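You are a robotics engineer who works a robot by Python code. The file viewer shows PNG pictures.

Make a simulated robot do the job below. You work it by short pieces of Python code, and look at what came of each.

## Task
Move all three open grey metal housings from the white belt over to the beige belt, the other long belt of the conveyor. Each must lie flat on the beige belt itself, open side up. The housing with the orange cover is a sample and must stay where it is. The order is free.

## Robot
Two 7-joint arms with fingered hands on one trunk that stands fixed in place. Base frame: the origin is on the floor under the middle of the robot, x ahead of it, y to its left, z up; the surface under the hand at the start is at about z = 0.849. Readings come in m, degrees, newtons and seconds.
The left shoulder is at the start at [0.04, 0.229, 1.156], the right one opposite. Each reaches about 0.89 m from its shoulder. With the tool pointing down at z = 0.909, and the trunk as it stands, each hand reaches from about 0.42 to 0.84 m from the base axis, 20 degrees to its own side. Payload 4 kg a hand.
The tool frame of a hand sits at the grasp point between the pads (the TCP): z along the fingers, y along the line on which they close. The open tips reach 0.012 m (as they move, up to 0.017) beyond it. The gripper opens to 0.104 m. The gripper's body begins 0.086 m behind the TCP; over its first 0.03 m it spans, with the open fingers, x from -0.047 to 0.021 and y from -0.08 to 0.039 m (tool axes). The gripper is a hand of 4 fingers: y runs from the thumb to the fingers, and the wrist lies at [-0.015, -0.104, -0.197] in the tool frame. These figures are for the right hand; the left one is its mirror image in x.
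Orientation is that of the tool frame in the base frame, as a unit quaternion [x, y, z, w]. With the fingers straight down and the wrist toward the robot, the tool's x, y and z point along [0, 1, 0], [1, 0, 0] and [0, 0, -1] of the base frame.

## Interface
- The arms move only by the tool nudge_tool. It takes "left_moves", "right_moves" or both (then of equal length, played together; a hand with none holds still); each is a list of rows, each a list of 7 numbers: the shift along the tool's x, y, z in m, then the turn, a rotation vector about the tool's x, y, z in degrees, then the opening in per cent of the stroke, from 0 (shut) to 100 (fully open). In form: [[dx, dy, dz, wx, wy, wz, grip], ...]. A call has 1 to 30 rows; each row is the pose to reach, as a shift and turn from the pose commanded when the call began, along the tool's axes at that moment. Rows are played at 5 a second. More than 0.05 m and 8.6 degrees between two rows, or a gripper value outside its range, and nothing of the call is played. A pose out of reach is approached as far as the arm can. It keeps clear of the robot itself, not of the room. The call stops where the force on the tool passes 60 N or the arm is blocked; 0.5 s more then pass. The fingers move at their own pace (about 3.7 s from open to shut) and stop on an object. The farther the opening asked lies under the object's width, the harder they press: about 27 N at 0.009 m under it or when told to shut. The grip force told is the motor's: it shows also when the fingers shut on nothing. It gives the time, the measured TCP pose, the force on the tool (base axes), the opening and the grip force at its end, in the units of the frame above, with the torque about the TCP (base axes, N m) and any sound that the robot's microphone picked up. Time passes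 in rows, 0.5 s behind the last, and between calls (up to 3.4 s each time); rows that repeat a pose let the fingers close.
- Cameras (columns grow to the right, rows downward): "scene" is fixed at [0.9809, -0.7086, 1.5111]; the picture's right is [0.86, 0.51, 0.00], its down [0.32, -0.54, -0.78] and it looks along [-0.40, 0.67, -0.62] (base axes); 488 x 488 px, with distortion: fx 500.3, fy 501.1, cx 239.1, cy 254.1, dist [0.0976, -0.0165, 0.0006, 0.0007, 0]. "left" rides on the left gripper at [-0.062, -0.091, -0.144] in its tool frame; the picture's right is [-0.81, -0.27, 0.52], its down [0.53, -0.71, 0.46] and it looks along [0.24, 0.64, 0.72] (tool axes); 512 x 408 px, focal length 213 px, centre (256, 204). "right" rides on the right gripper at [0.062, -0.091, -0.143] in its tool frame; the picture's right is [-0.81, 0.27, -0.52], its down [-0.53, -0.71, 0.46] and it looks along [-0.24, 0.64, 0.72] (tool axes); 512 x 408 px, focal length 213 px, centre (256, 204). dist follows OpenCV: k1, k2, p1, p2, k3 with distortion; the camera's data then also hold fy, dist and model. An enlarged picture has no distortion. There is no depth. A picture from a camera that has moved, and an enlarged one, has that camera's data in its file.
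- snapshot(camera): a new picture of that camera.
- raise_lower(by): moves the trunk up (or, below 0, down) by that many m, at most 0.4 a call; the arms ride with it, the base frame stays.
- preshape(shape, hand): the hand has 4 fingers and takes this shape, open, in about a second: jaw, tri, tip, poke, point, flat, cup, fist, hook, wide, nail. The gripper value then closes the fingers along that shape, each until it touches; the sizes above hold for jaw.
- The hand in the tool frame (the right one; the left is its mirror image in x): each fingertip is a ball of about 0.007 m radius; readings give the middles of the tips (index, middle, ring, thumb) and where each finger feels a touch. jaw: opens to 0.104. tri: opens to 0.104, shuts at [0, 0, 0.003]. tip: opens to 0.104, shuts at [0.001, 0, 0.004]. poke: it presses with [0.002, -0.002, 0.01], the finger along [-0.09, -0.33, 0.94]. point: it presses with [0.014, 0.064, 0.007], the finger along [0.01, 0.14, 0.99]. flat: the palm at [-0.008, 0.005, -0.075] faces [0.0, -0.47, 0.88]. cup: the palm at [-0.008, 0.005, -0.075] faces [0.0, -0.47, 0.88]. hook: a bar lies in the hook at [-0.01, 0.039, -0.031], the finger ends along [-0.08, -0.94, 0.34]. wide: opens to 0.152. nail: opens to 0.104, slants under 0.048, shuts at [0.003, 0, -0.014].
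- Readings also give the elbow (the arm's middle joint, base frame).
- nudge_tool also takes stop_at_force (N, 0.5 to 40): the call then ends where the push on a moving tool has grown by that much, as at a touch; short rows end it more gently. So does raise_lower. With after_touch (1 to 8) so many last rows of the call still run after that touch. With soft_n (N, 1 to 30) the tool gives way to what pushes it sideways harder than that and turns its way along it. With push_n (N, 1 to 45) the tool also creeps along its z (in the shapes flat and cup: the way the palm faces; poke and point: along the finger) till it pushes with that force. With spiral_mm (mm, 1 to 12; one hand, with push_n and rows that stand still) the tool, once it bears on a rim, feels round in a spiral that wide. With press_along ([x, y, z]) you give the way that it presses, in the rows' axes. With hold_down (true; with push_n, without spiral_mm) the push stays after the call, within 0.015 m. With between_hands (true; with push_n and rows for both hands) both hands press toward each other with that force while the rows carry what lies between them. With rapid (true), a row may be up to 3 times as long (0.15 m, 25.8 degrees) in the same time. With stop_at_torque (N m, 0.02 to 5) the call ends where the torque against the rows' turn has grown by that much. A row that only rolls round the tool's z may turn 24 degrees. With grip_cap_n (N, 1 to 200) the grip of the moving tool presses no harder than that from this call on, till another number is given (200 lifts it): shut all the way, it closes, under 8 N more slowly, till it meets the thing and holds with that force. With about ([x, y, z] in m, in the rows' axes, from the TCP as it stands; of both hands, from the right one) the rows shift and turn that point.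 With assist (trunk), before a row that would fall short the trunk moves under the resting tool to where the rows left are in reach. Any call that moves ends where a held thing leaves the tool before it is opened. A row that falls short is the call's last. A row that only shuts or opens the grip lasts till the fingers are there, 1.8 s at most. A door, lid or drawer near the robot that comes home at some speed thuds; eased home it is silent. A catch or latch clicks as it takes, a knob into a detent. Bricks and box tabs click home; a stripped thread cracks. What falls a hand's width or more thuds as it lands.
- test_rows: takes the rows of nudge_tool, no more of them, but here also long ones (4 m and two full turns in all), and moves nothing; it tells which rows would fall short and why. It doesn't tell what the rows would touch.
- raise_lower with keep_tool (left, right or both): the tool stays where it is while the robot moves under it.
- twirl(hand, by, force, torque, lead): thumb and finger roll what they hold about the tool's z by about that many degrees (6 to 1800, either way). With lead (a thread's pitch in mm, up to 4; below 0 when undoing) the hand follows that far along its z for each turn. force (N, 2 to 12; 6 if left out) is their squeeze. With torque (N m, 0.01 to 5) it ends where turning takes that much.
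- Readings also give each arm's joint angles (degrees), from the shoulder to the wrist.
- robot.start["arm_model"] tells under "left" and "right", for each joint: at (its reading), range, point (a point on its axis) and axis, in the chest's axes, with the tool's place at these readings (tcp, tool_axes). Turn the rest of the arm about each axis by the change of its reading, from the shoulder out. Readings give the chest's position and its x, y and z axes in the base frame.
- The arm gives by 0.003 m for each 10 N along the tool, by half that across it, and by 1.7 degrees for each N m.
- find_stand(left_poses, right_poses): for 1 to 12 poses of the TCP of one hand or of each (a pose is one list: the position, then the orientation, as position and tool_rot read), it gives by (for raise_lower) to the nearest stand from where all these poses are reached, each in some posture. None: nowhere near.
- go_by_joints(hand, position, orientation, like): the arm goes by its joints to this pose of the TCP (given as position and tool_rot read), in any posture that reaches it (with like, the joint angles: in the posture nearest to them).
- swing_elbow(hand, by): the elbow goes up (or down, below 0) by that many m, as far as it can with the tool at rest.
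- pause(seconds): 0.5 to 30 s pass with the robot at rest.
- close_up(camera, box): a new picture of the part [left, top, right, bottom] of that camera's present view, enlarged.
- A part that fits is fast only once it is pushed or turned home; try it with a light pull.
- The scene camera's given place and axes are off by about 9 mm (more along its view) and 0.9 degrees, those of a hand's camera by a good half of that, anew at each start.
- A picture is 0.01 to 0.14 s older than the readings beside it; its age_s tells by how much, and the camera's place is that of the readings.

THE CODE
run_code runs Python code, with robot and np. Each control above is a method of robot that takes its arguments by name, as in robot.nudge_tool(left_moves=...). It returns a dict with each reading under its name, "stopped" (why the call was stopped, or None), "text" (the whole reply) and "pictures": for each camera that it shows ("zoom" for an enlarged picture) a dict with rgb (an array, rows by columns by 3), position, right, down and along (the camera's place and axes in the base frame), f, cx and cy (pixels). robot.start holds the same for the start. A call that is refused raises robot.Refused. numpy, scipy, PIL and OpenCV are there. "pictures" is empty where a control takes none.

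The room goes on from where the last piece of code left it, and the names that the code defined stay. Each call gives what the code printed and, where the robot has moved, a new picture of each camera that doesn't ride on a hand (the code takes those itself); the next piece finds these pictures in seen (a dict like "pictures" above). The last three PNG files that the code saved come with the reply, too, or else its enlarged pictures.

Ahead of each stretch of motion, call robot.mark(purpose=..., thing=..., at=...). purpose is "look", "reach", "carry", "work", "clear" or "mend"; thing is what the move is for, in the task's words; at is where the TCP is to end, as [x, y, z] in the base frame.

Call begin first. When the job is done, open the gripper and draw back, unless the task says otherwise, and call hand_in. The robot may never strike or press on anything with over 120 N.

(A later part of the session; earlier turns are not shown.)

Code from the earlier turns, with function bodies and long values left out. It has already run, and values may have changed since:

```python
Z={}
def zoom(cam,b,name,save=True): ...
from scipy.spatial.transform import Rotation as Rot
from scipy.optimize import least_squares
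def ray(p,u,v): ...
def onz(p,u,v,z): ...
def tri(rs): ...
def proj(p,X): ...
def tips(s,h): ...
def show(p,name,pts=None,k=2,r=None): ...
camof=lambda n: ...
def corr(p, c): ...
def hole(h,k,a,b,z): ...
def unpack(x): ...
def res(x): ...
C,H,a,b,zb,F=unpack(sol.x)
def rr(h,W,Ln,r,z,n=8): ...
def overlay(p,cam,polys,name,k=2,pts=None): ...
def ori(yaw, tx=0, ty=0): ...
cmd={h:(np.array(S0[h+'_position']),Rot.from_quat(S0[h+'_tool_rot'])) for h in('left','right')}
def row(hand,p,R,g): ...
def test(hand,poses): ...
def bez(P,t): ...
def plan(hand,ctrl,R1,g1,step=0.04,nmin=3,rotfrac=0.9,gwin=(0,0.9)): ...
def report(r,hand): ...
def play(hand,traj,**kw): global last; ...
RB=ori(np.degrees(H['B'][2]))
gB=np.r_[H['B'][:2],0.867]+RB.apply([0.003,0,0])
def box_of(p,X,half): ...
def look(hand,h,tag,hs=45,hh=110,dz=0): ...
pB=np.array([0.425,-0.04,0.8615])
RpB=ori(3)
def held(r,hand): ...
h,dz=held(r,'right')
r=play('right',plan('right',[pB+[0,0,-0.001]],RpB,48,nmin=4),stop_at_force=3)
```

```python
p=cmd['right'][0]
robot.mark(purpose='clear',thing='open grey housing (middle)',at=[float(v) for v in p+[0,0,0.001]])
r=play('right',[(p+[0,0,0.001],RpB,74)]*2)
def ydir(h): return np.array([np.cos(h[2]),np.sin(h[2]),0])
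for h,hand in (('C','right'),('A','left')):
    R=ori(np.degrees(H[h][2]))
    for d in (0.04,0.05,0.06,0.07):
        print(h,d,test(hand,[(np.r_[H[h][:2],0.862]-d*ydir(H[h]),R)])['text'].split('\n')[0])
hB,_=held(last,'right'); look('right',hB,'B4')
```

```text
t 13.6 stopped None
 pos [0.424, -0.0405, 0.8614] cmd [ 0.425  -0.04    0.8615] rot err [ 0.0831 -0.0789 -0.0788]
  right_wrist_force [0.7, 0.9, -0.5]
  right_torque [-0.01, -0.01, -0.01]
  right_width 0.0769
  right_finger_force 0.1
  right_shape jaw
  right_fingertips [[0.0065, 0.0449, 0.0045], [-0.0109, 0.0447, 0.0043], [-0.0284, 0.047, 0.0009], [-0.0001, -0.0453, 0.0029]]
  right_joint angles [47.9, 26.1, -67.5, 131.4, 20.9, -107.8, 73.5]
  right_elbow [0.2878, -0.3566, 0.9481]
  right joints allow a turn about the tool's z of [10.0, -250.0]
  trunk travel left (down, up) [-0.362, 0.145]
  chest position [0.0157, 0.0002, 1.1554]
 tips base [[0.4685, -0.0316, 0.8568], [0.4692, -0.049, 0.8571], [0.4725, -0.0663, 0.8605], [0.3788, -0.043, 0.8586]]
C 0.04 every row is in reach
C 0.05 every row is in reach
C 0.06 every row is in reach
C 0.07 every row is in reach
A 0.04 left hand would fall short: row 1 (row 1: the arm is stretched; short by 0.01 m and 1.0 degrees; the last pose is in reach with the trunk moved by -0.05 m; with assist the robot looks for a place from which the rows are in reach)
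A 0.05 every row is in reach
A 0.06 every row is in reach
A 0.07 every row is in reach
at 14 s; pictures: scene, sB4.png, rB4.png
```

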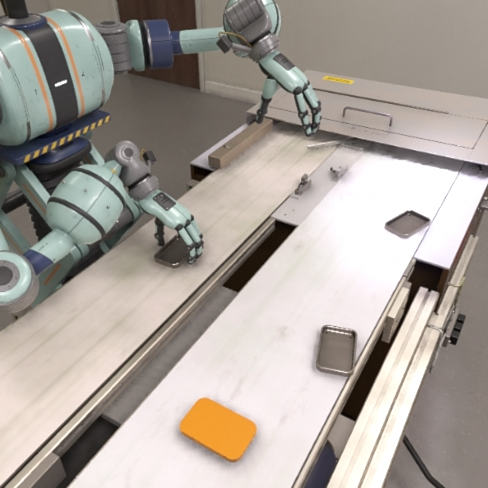

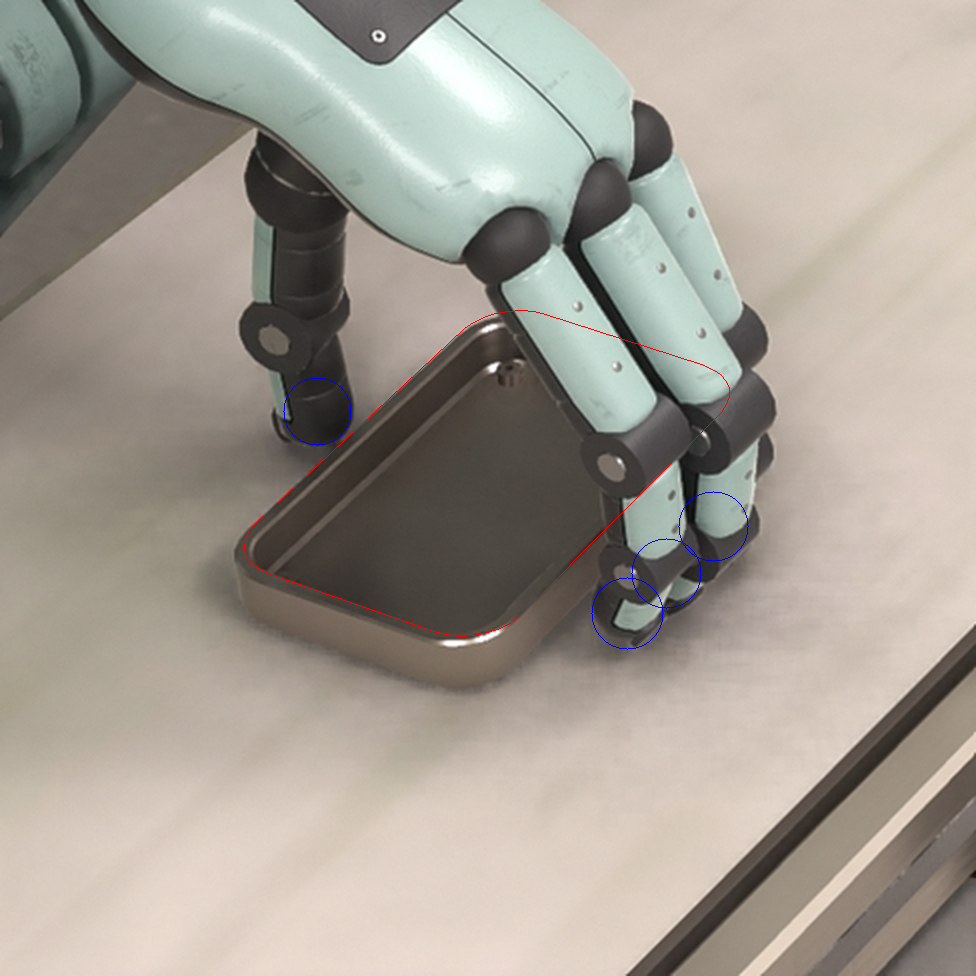

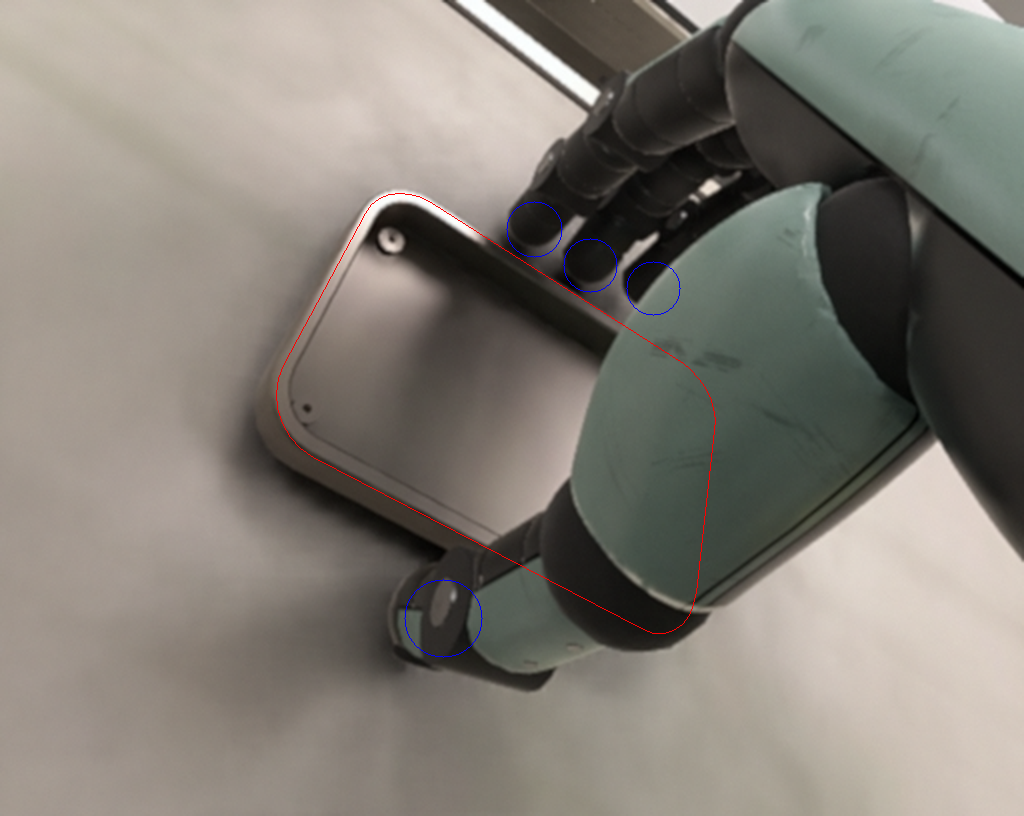

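```python
RC=ori(np.degrees(H['C'][2])); yC=ydir(H['C'])
eC=np.r_[H['C'][:2],0.865]-0.054*yC+RC.apply([0.0025,0,0])
p=cmd['right'][0]
traj=plan('right',[p+[0,0,0.07],p+[0,0,0.10],eC+[-0.04,0,0.11],eC+[0,0,0.018]],RC,76,step=0.045)
print(len(traj),robot.test_rows(right_moves=[row('right',*t) for t in traj])['text'])
print(np.array([t[0] for t in traj]))
robot.mark(purpose='reach',thing='open grey housing (far right)',at=[float(v) for v in eC])
r=play('right',traj)
look('right',H['C'],'C1',hs=55)
```

```text
16 every row is in reach
right fingertips at the last pose, as now bent (base frame): [[0.814, -0.125, 0.879], [0.819, -0.142, 0.879], [0.825, -0.158, 0.882], [0.729, -0.158, 0.88]]
[[ 0.425  -0.04    0.8657]
 [ 0.4253 -0.0401  0.878 ]
 [ 0.4285 -0.0412  0.8977]
 [ 0.4429 -0.046   0.9194]
 [ 0.4704 -0.055   0.9347]
 [ 0.5049 -0.0663  0.9435]
 [ 0.5434 -0.0787  0.9479]
 [ 0.5836 -0.0916  0.9487]
 [ 0.6239 -0.1041  0.9464]
 [ 0.6624 -0.1159  0.9412]
 [ 0.6975 -0.1261  0.9331]
 [ 0.7274 -0.1344  0.9225]
 [ 0.7504 -0.1402  0.9098]
 [ 0.7653 -0.1432  0.8968]
 [ 0.7723 -0.1441  0.8867]
 [ 0.7741 -0.1441  0.883 ]]
t 17.3 stopped None
 pos [0.7716, -0.1427, 0.8847] cmd [ 0.7741 -0.1441  0.883 ] rot err [ 0.0683  0.092  -0.1474]
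  right_wrist_force [-0.4, 0.1, 0.1]
  right_torque [-0.04, 0.01, -0.01]
  right_width 0.0784
  right_finger_force 0.1
  right_shape jaw
  right_fingertips [[0.0055, 0.0461, 0.0045], [-0.0109, 0.0454, 0.0046], [-0.028, 0.0473, 0.0013], [0.0, -0.0478, 0.0032]]
  right_joint angles [71.2, 16.0, -56.0, 49.1, 51.5, -60.9, 9.4]
  right_elbow [0.3675, -0.3044, 1.063]
  right joints allow a turn about the tool's z of [50.0, -20.0]
  trunk travel left (down, up) [-0.362, 0.145]
  chest position [0.016, 0.0002, 1.1557]
 tips base [[0.8141, -0.124, 0.8802], [0.8182, -0.1398, 0.88], [0.825, -0.1557, 0.8833], [0.7259, -0.1567, 0.8816]]
at 17 s; pictures: scene, sC1.png, rC1.png
```

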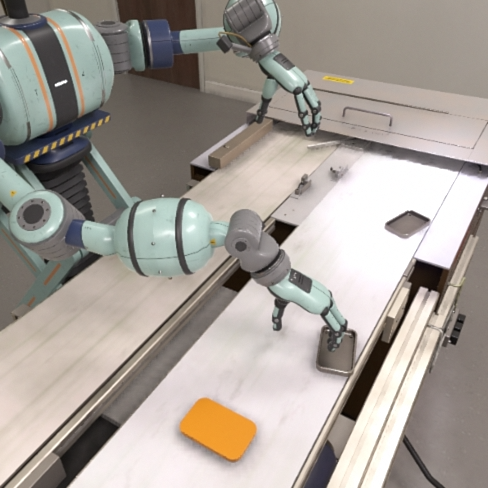

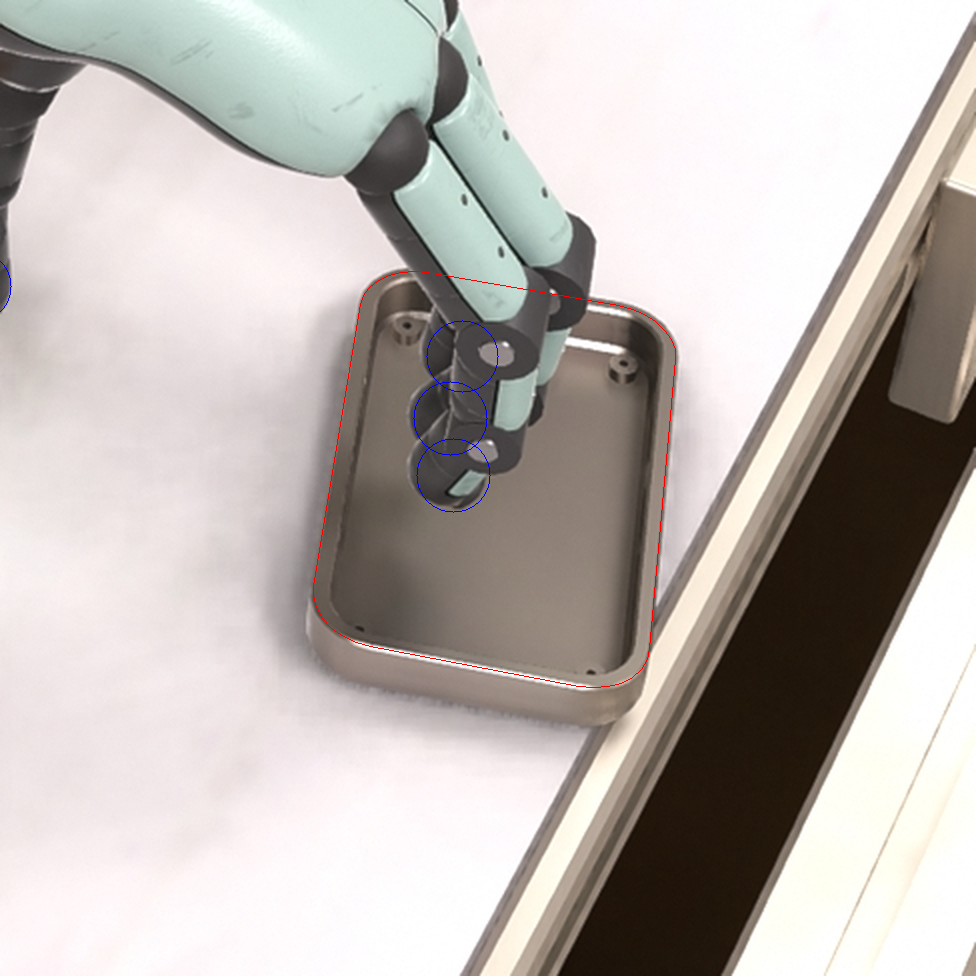

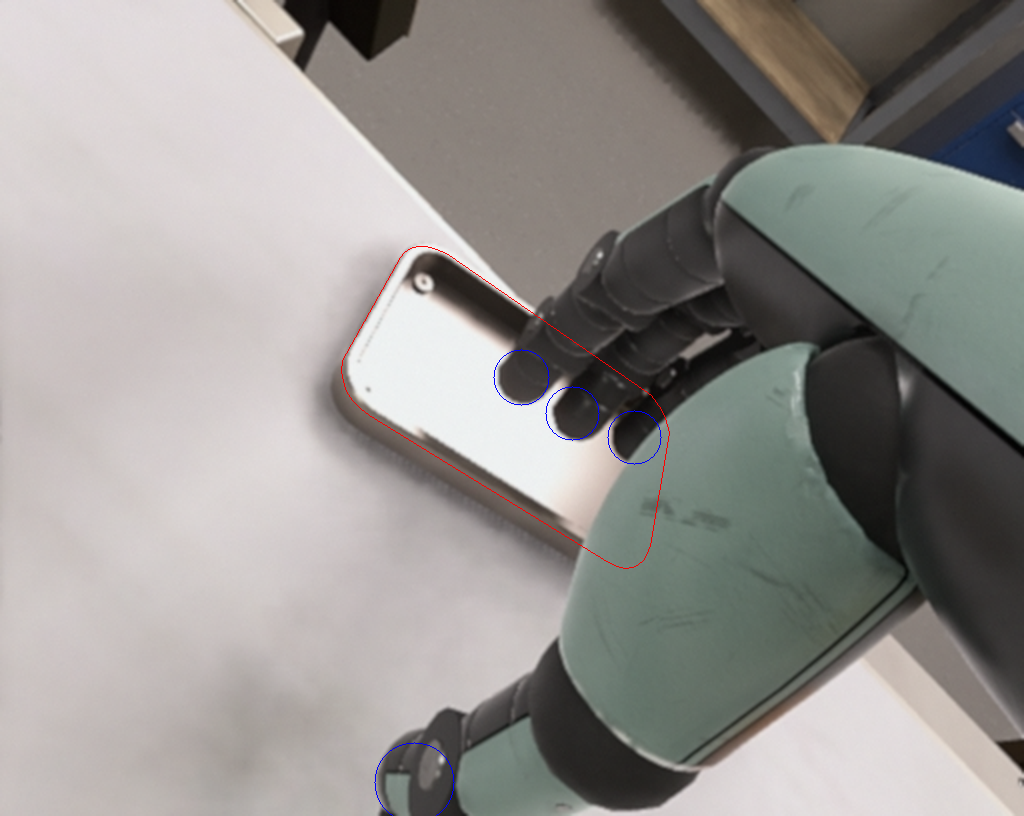

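```python
eC[2]=0.8642
r=play('right',plan('right',[eC],RC,76,nmin=4),stop_at_force=3)
```

```text
t 18.6 stopped None
 pos [0.7722, -0.1438, 0.8638] cmd [ 0.7741 -0.1441  0.8642] rot err [ 0.2285  0.1157 -0.1474]
  right_wrist_force [0.2, 0.0, -0.2]
  right_torque [0.01, 0.01, 0.0]
  right_width 0.0784
  right_finger_force 0.1
  right_shape jaw
  right_fingertips [[0.0055, 0.0461, 0.0045], [-0.0109, 0.0454, 0.0046], [-0.028, 0.0473, 0.0013], [0.0, -0.0478, 0.0032]]
  right_joint angles [69.9, 15.3, -56.0, 47.2, 51.1, -58.7, 8.5]
  right_elbow [0.3597, -0.2946, 1.0539]
  right joints allow a turn about the tool's z of [50.0, -10.0]
  trunk travel left (down, up) [-0.362, 0.145]
  chest position [0.0159, 0.0002, 1.1557]
 tips base [[0.8147, -0.1251, 0.8591], [0.8188, -0.141, 0.859], [0.8256, -0.1568, 0.8623], [0.7265, -0.1578, 0.8608]]
at 19 s; pictures: scene
```

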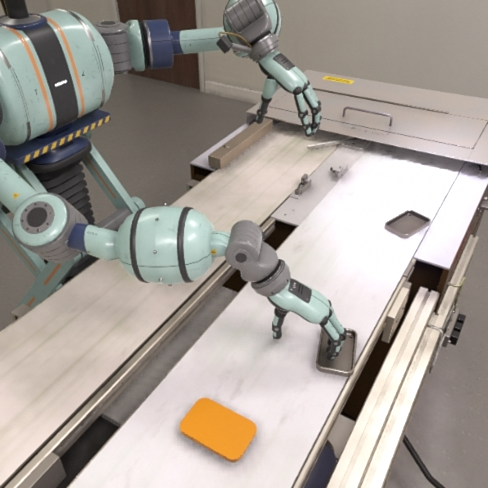

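```python
dC=eC-0.068*yC+[0,0,0.0005]
robot.mark(purpose='work',thing='open grey housing (far right), draw it into reach',at=[float(v) for v in dC])
r=play('right',plan('right',[dC],RC,76,nmin=7))
t=tips(r,'right'); c=(t[0]+t[1])/2+0.0205*yC
hC=np.r_[c[:2],H['C'][2]]; print(hC)
look('right',hC,'C2',hs=50)
```

```text
t 20.5 stopped None
 pos [0.7097, -0.1652, 0.8662] cmd [ 0.709  -0.1639  0.8647] rot err [ 0.092  -0.0683 -0.1474]
  right_wrist_force [0.0, -0.2, -0.2]
  right_torque [-0.01, -0.04, -0.02]
  right_width 0.0785
  right_finger_force 0.1
  right_shape jaw
  right_fingertips [[0.0056, 0.0468, 0.0046], [-0.0109, 0.0454, 0.0046], [-0.028, 0.0473, 0.0013], [0.0, -0.0478, 0.0032]]
  right_joint angles [62.9, 28.4, -56.6, 73.8, 48.7, -65.0, 20.3]
  right_elbow [0.3261, -0.3704, 1.0273]
  right joints allow a turn about the tool's z of [90.0, -50.0]
  trunk travel left (down, up) [-0.362, 0.145]
  chest position [0.0157, -0.0003, 1.1559]
 tips base [[0.7528, -0.1462, 0.8615], [0.7563, -0.1624, 0.8615], [0.7631, -0.1782, 0.8649], [0.664, -0.1792, 0.8631]]
[ 0.7742 -0.1483  0.294 ]
at 21 s; pictures: scene, sC2.png, rC2.png
```

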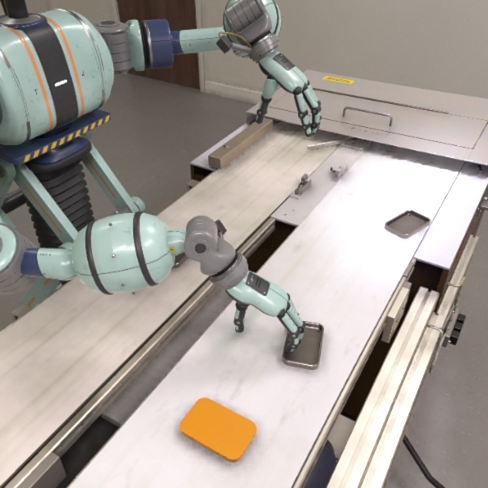

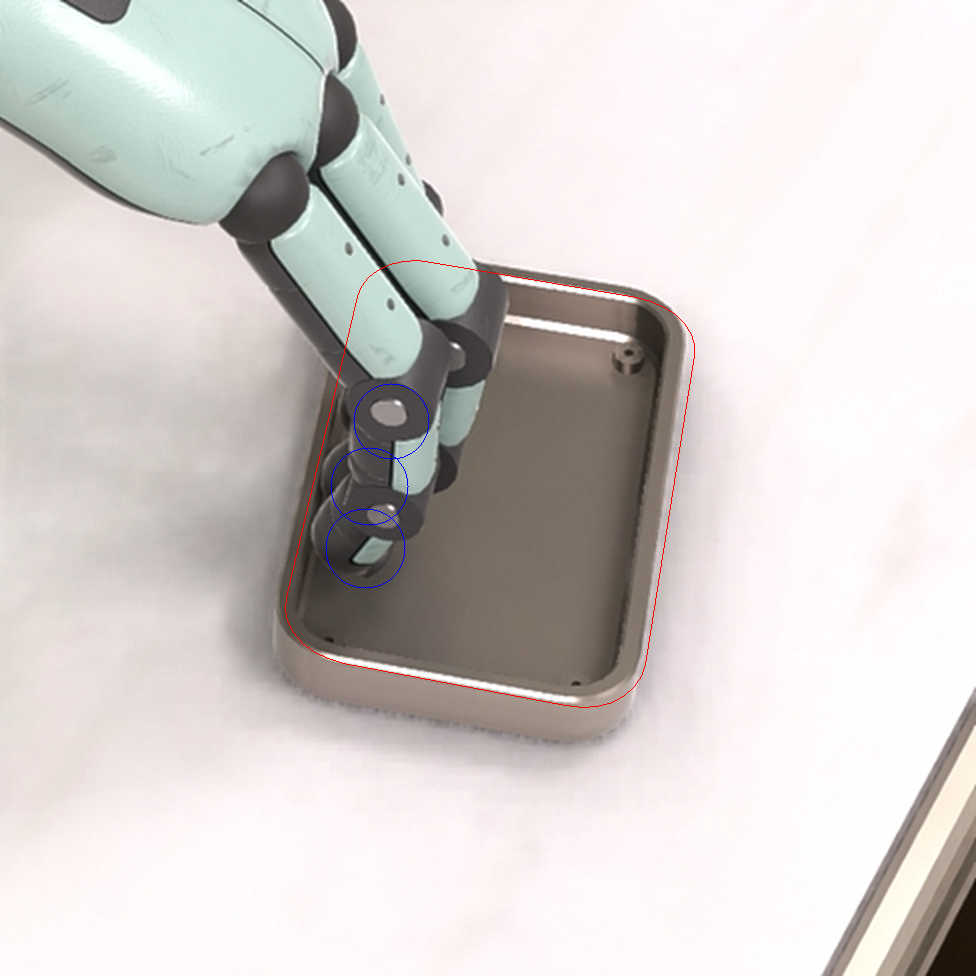

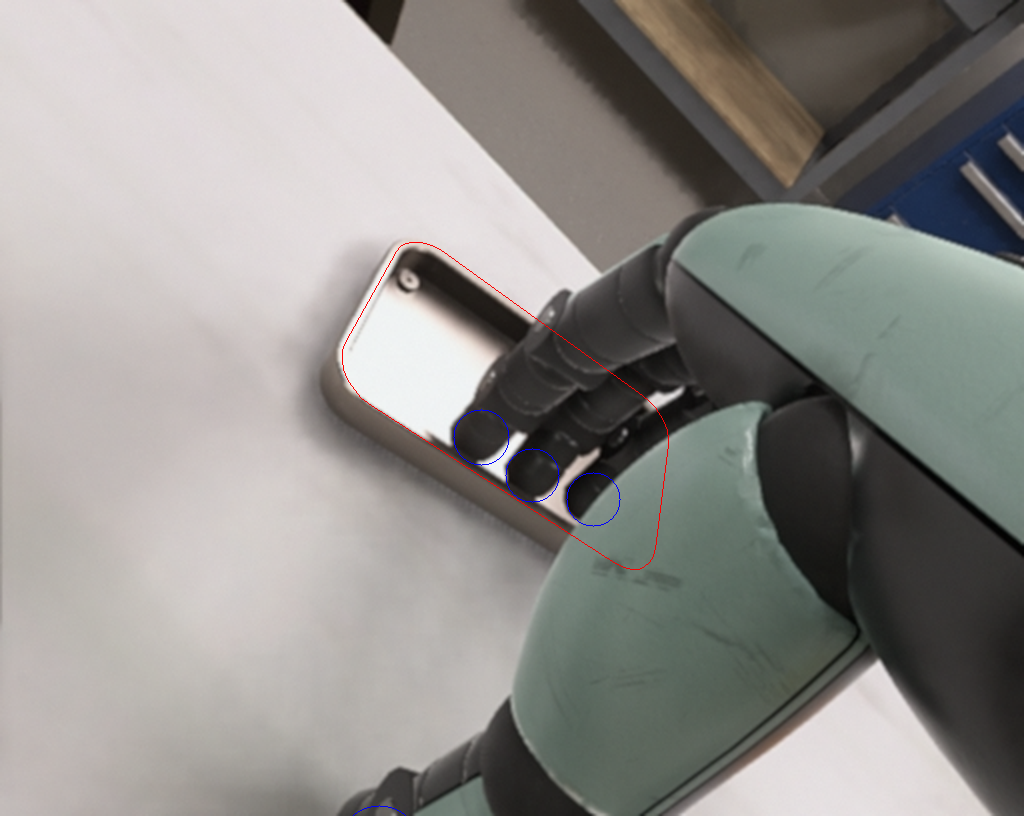

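```python
def fit(n,o,h0):
    q=corr(Z[n],C[camof(n)])
    s=least_squares(lambda h:np.concatenate([proj(q,hole(h,k,a,b,zb))*2-uv for k,uv in o.items()]),h0,x_scale=0.01)
    print(s.x[:2],np.degrees(s.x[2]),s.fun); return s.x
hC=fit('sC2',{'FL':(629,353),'NR':(329,639),'FR':(576,684)},hC)
RC=ori(np.degrees(hC[2])); yC=ydir(hC)
gC=np.r_[hC[:2],0.8615]+RC.apply([0.003,0.002,0])
p=cmd['right'][0]
traj=plan('right',[p+0.012*yC+[0,0,0.03],gC+[0,0,0.05],gC+[0,0,0.004]],RC,76,nmin=8)
print(np.array([np.r_[(t[0]-np.r_[hC[:2],0])@yC+0.046,t[0][2]-0.0125] for t in traj]))
robot.mark(purpose='reach',thing='open grey housing (far right)',at=[float(v) for v in gC])
r=play('right',traj)
look('right',hC,'C3',hs=50)
```

```text
[ 0.7721 -0.1478] 17.407365124596865 [ 0.0455 -0.1143 -0.4131 -0.027   0.3667  0.1047]
[[-0.0175  0.8556]
 [-0.0115  0.8642]
 [ 0.0006  0.8742]
 [ 0.0178  0.8809]
 [ 0.0359  0.8787]
 [ 0.0458  0.867 ]
 [ 0.0479  0.8567]
 [ 0.048   0.853 ]]
t 22.8 stopped None
 pos [0.7719, -0.1431, 0.8657] cmd [ 0.7732 -0.1443  0.8655] rot err [0.2279 0.1168 0.0936]
  right_wrist_force [1.0, 0.8, -0.1]
  right_torque [0.02, 0.01, 0.03]
  right_width 0.0787
  right_finger_force 0.2
  right_shape jaw
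  right_fingertips [[0.0056, 0.0468, 0.0046], [-0.0109, 0.0454, 0.0046], [-0.028, 0.0473, 0.0013], [0.0, -0.0478, 0.0032]]
  right_joint angles [69.9, 15.3, -55.8, 47.3, 51.5, -59.0, 7.8]
  right_elbow [0.3618, -0.297, 1.0539]
  right joints allow a turn about the tool's z of [50.0, -10.0]
  trunk travel left (down, up) [-0.362, 0.145]
  chest position [0.0157, -0.0003, 1.1559]
 tips base [[0.8149, -0.1238, 0.8609], [0.8185, -0.14, 0.8609], [0.8254, -0.1558, 0.8642], [0.7263, -0.1573, 0.8627]]
at 23 s; pictures: scene, sC3.png, rC3.png
```

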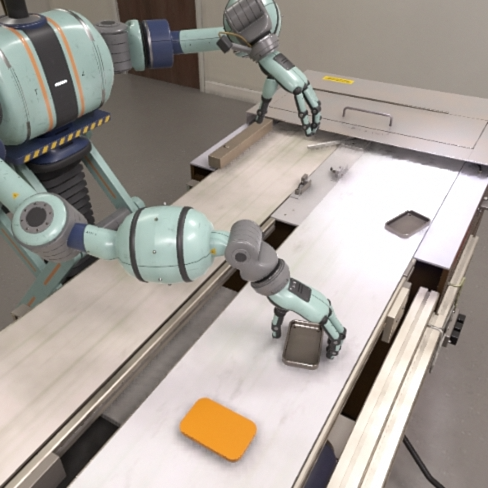

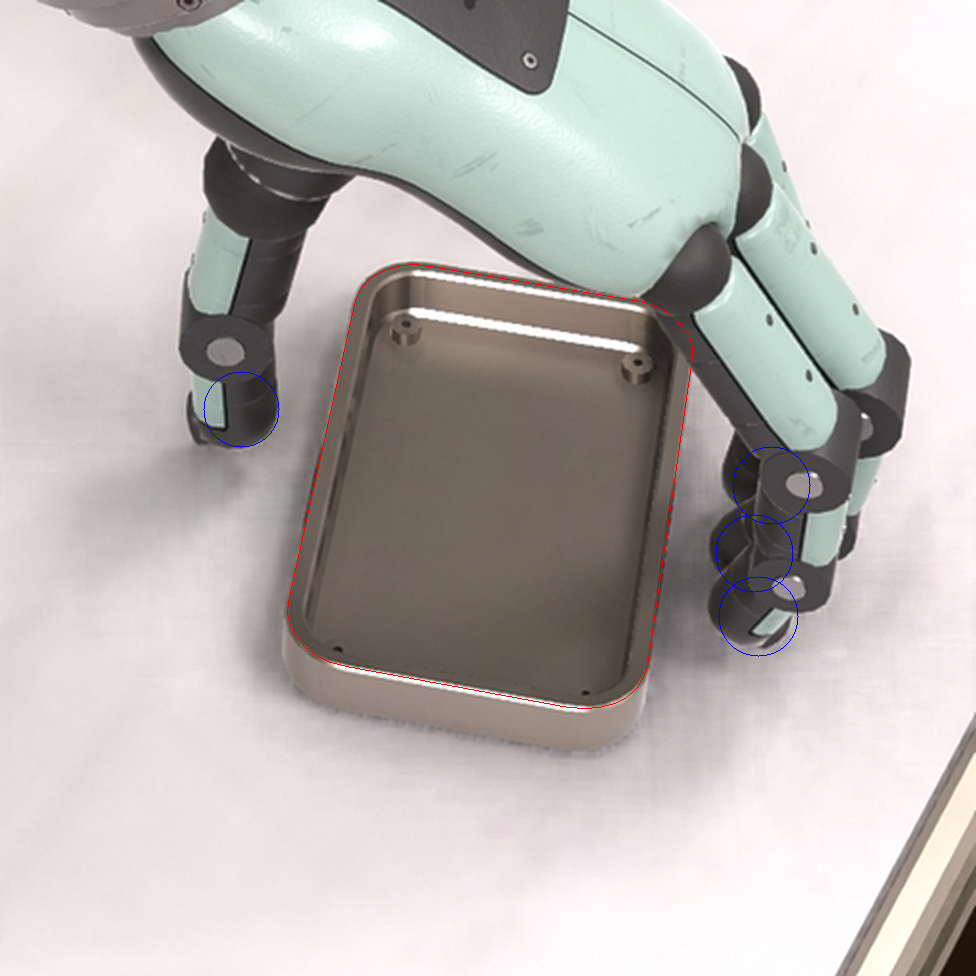

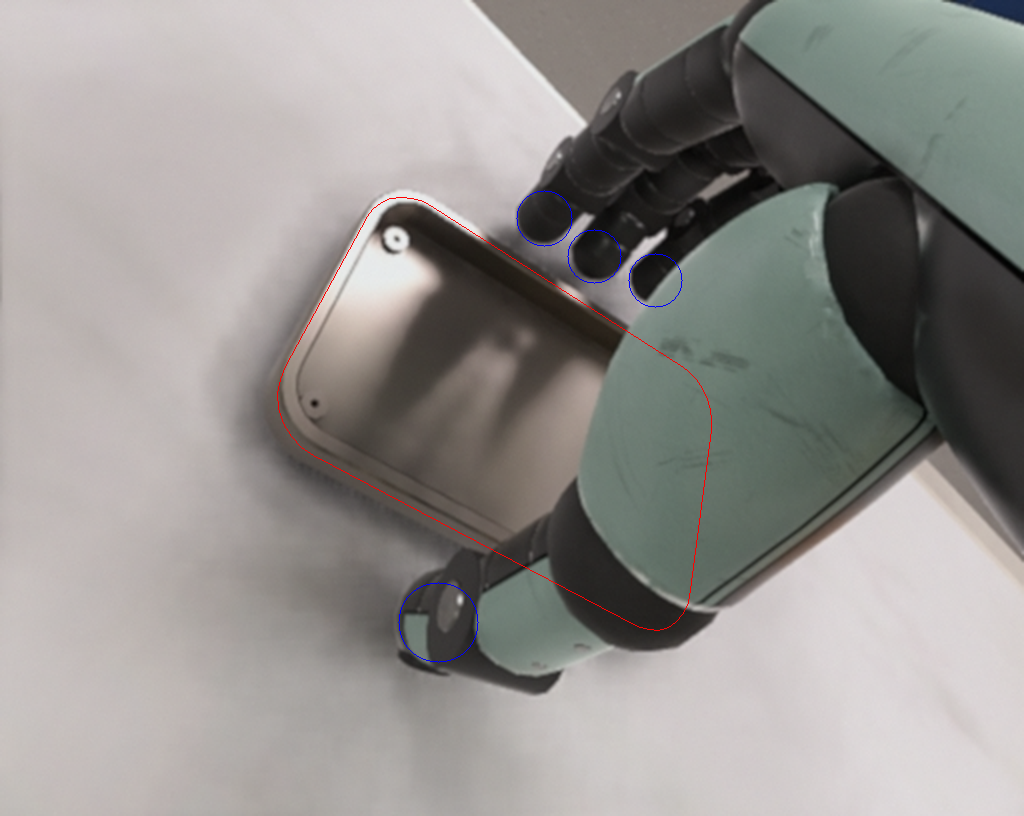

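```python
gC[2]=0.8608
r=play('right',[(gC+[0,0,0.001],RC,76),(gC,RC,70),(gC,RC,48),(gC,RC,48)],grip_cap_n=16)
look('right',hC,'C4',hs=50)
pC=np.array([0.425,-0.21,0.861]); RpC=ori(10)
trajC=plan('right',[gC+[-0.005,0,0.11],pC+[0,0,0.11],pC+[0,0,0.010]],RpC,48)
print(robot.test_rows(right_moves=[row('right',*t) for t in trajC])['text'])
```

```text
t 24.5 stopped None
 pos [0.7727, -0.1443, 0.8611] cmd [ 0.7732 -0.1443  0.8608] rot err [0.2279 0.1168 0.0936]
  right_wrist_force [1.5, 0.0, 1.8]
  right_mean force [0.26, 0.17, 1.75]
  right_torque [-0.04, -0.1, -0.01]
  right_width 0.0571
  right_finger_force 16.1
  right_shape jaw
  right_fingertips [[0.006, 0.0361, 0.0036], [-0.0109, 0.0378, 0.0025], [-0.028, 0.0376, -0.0002], [0.001, -0.0358, 0.0029]]
  right_touch [[0.0063, 0.0315, 0.0046], [-0.0104, 0.0328, 0.0056], [-0.0283, 0.0303, -0.0007], [0.0013, -0.031, 0.0029]]
  right_joint angles [69.7, 15.1, -55.7, 46.6, 51.4, -58.3, 7.4]
  right_elbow [0.366, -0.292, 1.0526]
  right joints allow a turn about the tool's z of [50.0, -10.0]
  trunk travel left (down, up) [-0.362, 0.145]
  chest position [0.0156, -0.0002, 1.1559]
 tips base [[0.8054, -0.1278, 0.8574], [0.812, -0.1435, 0.8584], [0.8169, -0.1598, 0.8611], [0.7382, -0.154, 0.8583]]
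every row is in reach
right fingertips at the last pose, as now bent (base frame): [[0.458, -0.198, 0.867], [0.462, -0.215, 0.868], [0.465, -0.231, 0.871], [0.388, -0.216, 0.868]]
at 25 s; pictures: scene, sC4.png, rC4.png
```

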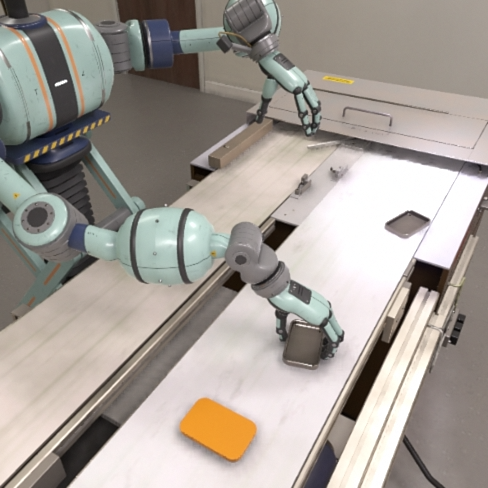

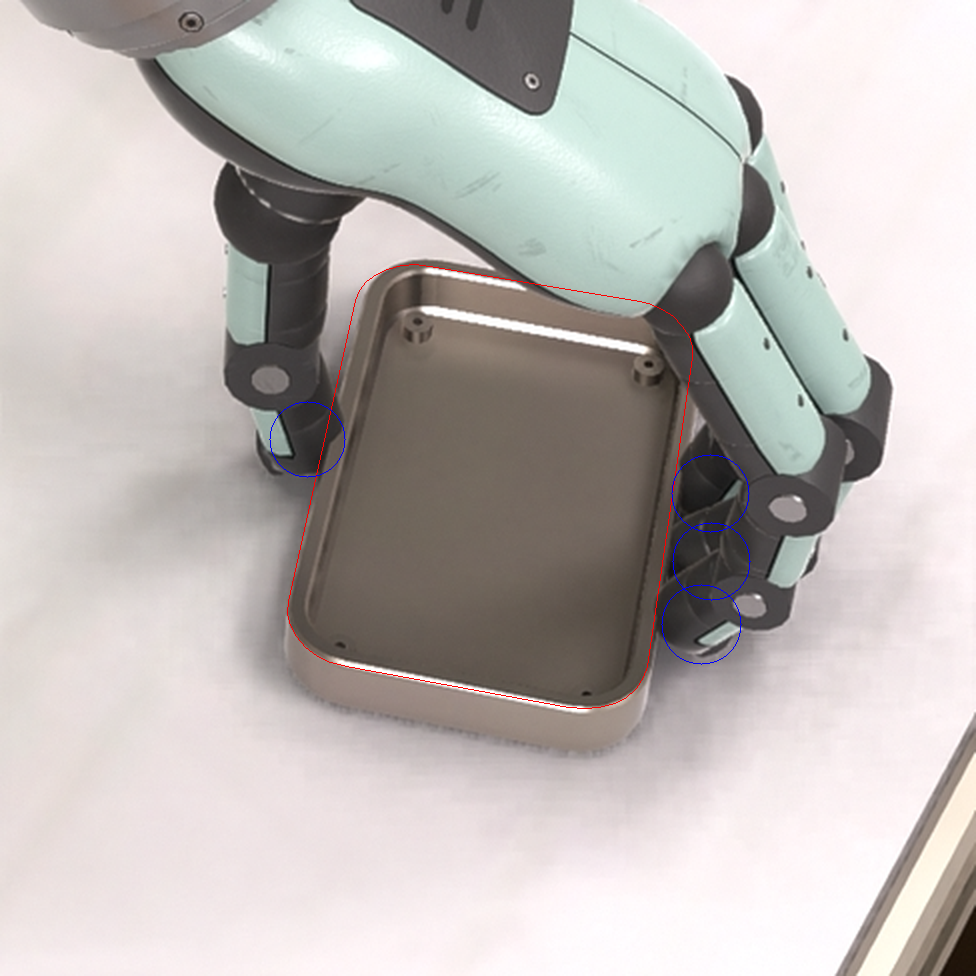

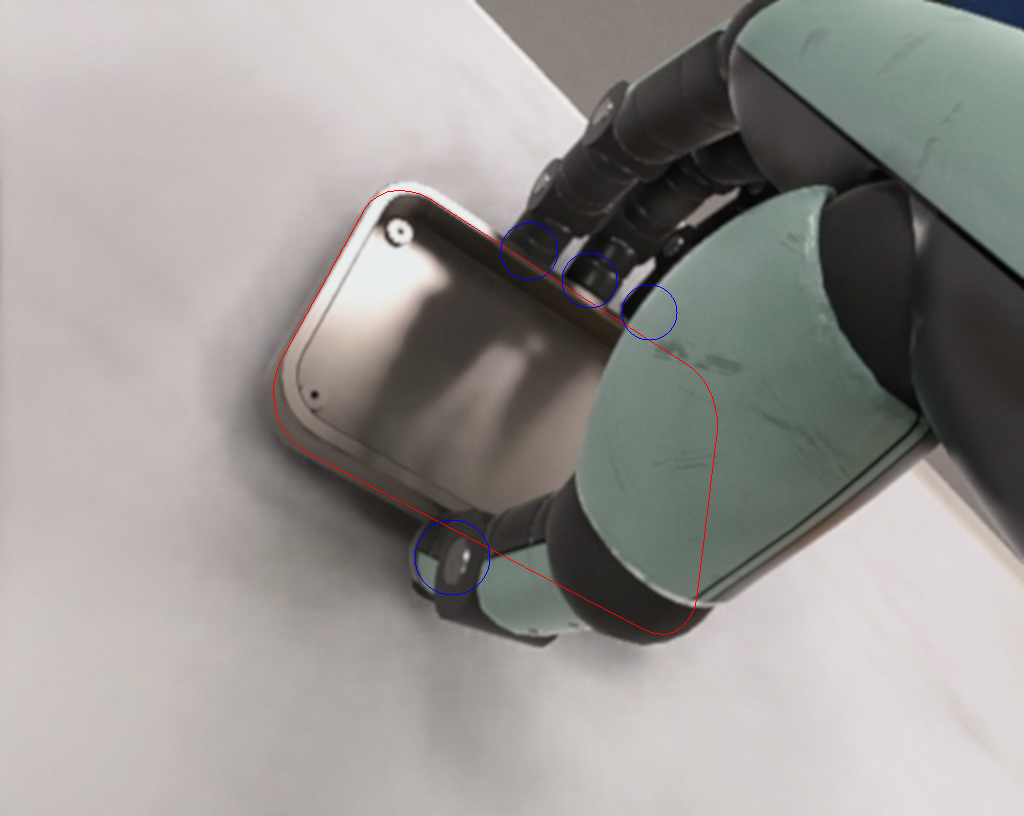

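```python
robot.mark(purpose='carry',thing='open grey housing (far right)',at=[float(v) for v in pC])
r=play('right',trajC)
if not r['stopped'] and r['right_width']>0.053 and r['right_elbow'][2]>0.93:
    r=play('right',plan('right',[pC+[0,0,-0.001]],RpC,48,nmin=4),stop_at_force=3)
h,dz=held(r,'right'); look('right',h,'C5',dz=dz)
```

```text
t 28.4 stopped None
 pos [0.4228, -0.211, 0.8705] cmd [ 0.425 -0.21   0.871] rot err [ 0.1019 -0.235  -0.1395]
  right_wrist_force [-0.4, 0.9, 0.0]
  right_torque [-0.01, 0.03, 0.0]
  right_width 0.0562
  right_finger_force 16.0
  right_shape jaw
  right_fingertips [[0.006, 0.0361, 0.0036], [-0.0101, 0.0357, 0.0045], [-0.0272, 0.0355, 0.0005], [-0.0001, -0.0373, 0.0029]]
  right_touch [[0.006, 0.0299, 0.0032], [-0.0113, 0.0312, 0.0043], [-0.0268, 0.0307, -0.0001], [-0.0004, -0.0322, 0.0029]]
  right_joint angles [39.9, 62.9, -53.1, 140.7, 37.2, -79.9, 58.8]
  right_elbow [0.1665, -0.526, 1.0284]
  right joints allow a turn about the tool's z of [40.0, -230.0]
  trunk travel left (down, up) [-0.362, 0.145]
  chest position [0.0156, 0.0009, 1.155]
 tips base [[0.4573, -0.1988, 0.8668], [0.4597, -0.2147, 0.866], [0.4625, -0.2315, 0.87], [0.3861, -0.2177, 0.8677]]
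t 29.9 stopped None
 pos [0.4227, -0.2102, 0.8606] cmd [ 0.425 -0.21   0.86 ] rot err [ 0.0141 -0.1614 -0.1395]
  right_wrist_force [-1.5, -1.3, 1.8]
  right_torque [0.0, 0.0, -0.03]
  right_width 0.0562
  right_finger_force 16.1
  right_shape jaw
  right_fingertips [[0.0056, 0.0356, 0.0041], [-0.0101, 0.0357, 0.0045], [-0.0272, 0.0355, 0.0005], [-0.0001, -0.0373, 0.0029]]
  right_touch [[0.0055, 0.0324, 0.005], [-0.011, 0.0306, 0.0043], [-0.0266, 0.0313, -0.0003], [-0.0002, -0.0319, 0.0029]]
  right_joint angles [38.7, 62.7, -53.7, 140.0, 35.4, -78.8, 58.8]
  right_elbow [0.165, -0.5245, 1.0256]
  right joints allow a turn about the tool's z of [100.0, -230.0]
  trunk travel left (down, up) [-0.362, 0.145]
  chest position [0.0155, 0.0008, 1.1551]
 tips base [[0.4568, -0.1984, 0.8565], [0.4596, -0.2139, 0.8561], [0.4624, -0.2307, 0.8602], [0.386, -0.2169, 0.8577]]
at 30 s; pictures: scene, sC5.png, rC5.png
```

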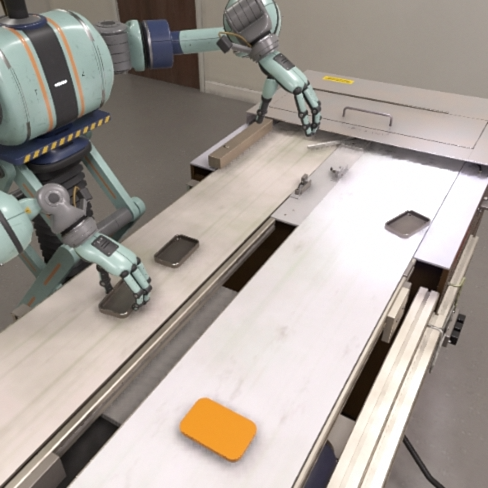

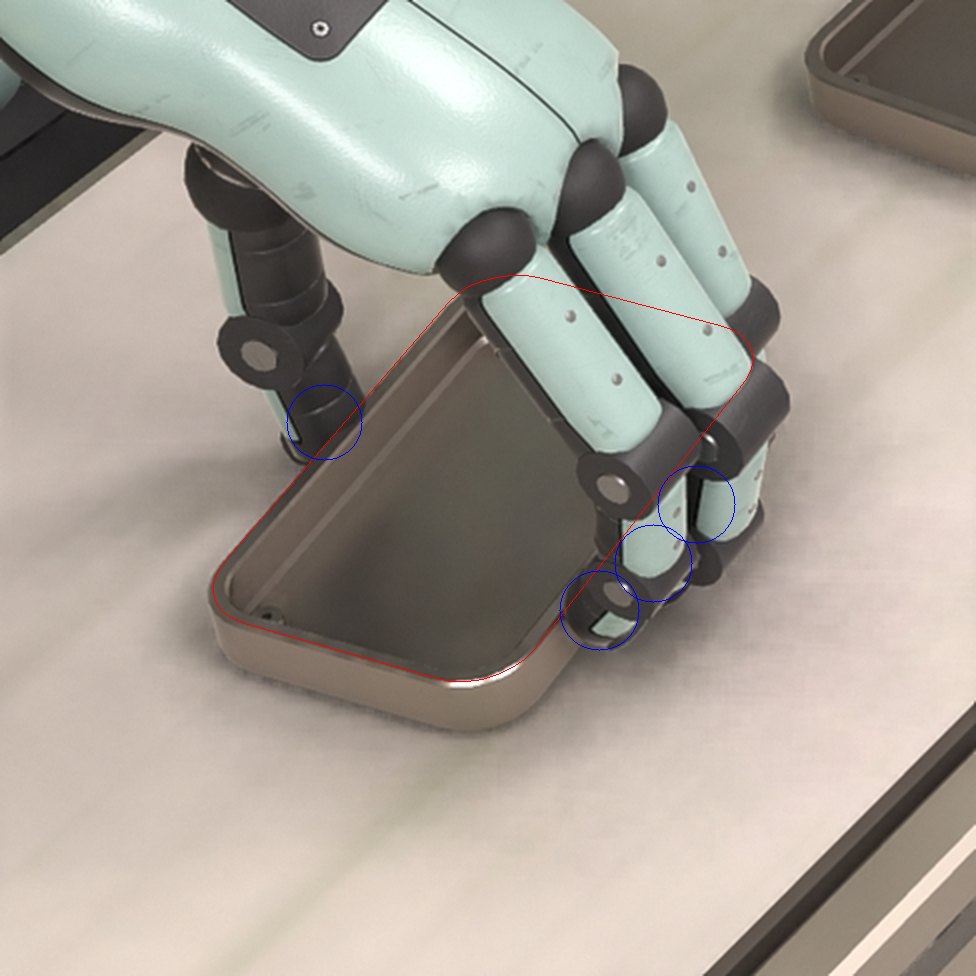

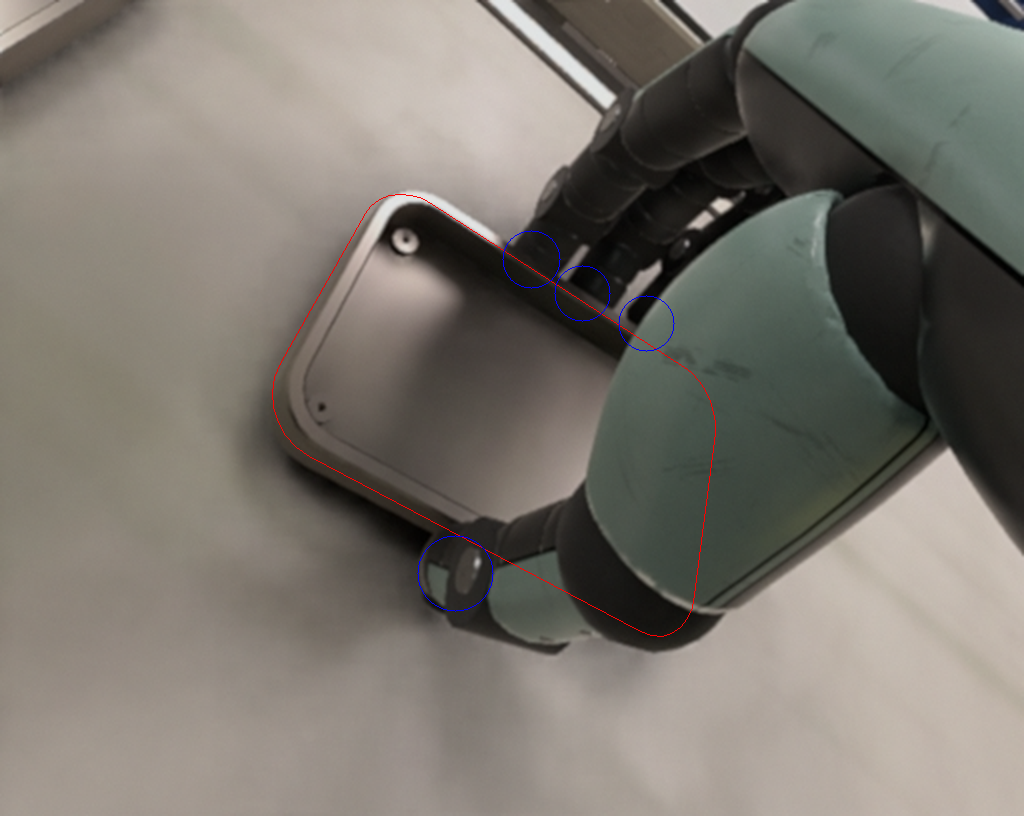

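```python
p=cmd['right'][0]; upR=np.array([0.46,-0.26,1.0])
robot.mark(purpose='clear',thing='open grey housing (far right)',at=[float(v) for v in upR])
r=play('right',[(p+[0,0,0.001],RpC,76)]*2)
assert r['right_width']>0.072
r=play('right',plan('right',[p+[0,0,0.08],upR],ori(5),100,gwin=(0.3,1)))
RA=ori(np.degrees(H['A'][2])); yA=ydir(H['A'])
eA=np.r_[H['A'][:2],0.8642]-0.055*yA+RA.apply([-0.0025,0,0])
trajA=plan('left',[[0.66,0.26,1.06],eA+[-0.01,0,0.09],eA+[0,0,0.018]],RA,76)
tx=robot.test_rows(left_moves=[row('left',*t) for t in trajA])['text']; print(tx)
if tx.startswith('every'):
    robot.mark(purpose='reach',thing='open grey housing (far left)',at=[float(v) for v in eA])
    r=play('left',trajA)
    look('left',H['A'],'A1',hs=50)
```

```text
t 32.2 stopped None
 pos [0.4232, -0.2097, 0.8617] cmd [ 0.425 -0.21   0.861] rot err [-0.221  -0.2633  0.0219]
  right_wrist_force [0.7, -0.4, 1.1]
  right_torque [-0.03, -0.08, -0.02]
  right_width 0.0802
  right_finger_force 0.1
  right_shape jaw
  right_fingertips [[0.0055, 0.0459, 0.0037], [-0.011, 0.0473, 0.0037], [-0.0273, 0.0468, -0.0003], [-0.0003, -0.048, 0.0034]]
  right_touch [None, [-0.0081, 0.0492, 0.0108], None, None]
  right_joint angles [38.6, 62.7, -53.7, 140.0, 35.3, -78.7, 58.8]
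  right_elbow [0.165, -0.5245, 1.0256]
  right joints allow a turn about the tool's z of [100.0, -230.0]
  trunk travel left (down, up) [-0.362, 0.145]
  chest position [0.0155, 0.0009, 1.155]
 tips base [[0.4675, -0.1963, 0.8582], [0.4717, -0.2124, 0.8582], [0.474, -0.2285, 0.8623], [0.376, -0.2183, 0.8581]]
t 34.1 stopped None
 pos [0.4588, -0.2615, 1.0001] cmd [ 0.46 -0.26  1.  ] rot err [ 0.0845 -0.0774 -0.1058]
  right_wrist_force [-0.2, -0.4, 0.6]
  right_torque [-0.01, 0.0, 0.03]
  right_width 0.1038
  right_finger_force 0.0
  right_shape jaw
  right_fingertips [[0.007, 0.058, 0.0026], [-0.0113, 0.0585, 0.0037], [-0.027, 0.0602, -0.0003], [0.0001, -0.0593, 0.0023]]
  right_joint angles [56.4, 65.8, -41.6, 135.3, 60.9, -90.0, 53.1]
  right_elbow [0.1858, -0.5339, 1.0842]
  right joints allow a turn about the tool's z of [130.0, -220.0]
  trunk travel left (down, up) [-0.362, 0.145]
  chest position [0.0155, 0.0008, 1.1555]
 tips base [[0.5159, -0.2494, 0.9974], [0.5181, -0.2676, 0.9963], [0.5212, -0.283, 1.0003], [0.3997, -0.2667, 0.9979]]
every row is in reach
left fingertips at the last pose, as now bent (base frame): [[0.819, 0.3, 0.88], [0.826, 0.315, 0.879], [0.832, 0.331, 0.883], [0.711, 0.344, 0.881]]
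t 38.2 stopped None
 pos [0.7643, 0.3237, 0.8849] cmd [0.7676 0.3223 0.8822] rot err [ 0.1327 -0.187  -0.0665]
  left_wrist_force [1.3, 0.3, 0.2]
  left_torque [0.02, 0.0, 0.01]
  left_width 0.081
  left_finger_force 0.1
  left_shape jaw
  left_fingertips [[-0.0061, 0.0459, 0.0046], [0.0112, 0.0474, 0.0032], [0.0274, 0.047, 0.0006], [0.0002, -0.0476, 0.0034]]
  left_joint angles [74.9, 31.7, -63.6, 42.9, 76.3, -56.0, -14.0]
  left_elbow [0.3397, 0.3868, 1.0894]
  left joints allow a turn about the tool's z of [0.0, -80.0]
  trunk travel left (down, up) [-0.362, 0.145]
  chest position [0.0156, 0.0009, 1.155]
 tips base [[0.8056, 0.3028, 0.8802], [0.8127, 0.3187, 0.8816], [0.8177, 0.3341, 0.8841], [0.7194, 0.3395, 0.8816]]
at 38 s; pictures: scene, sA1.png, lA1.png
```

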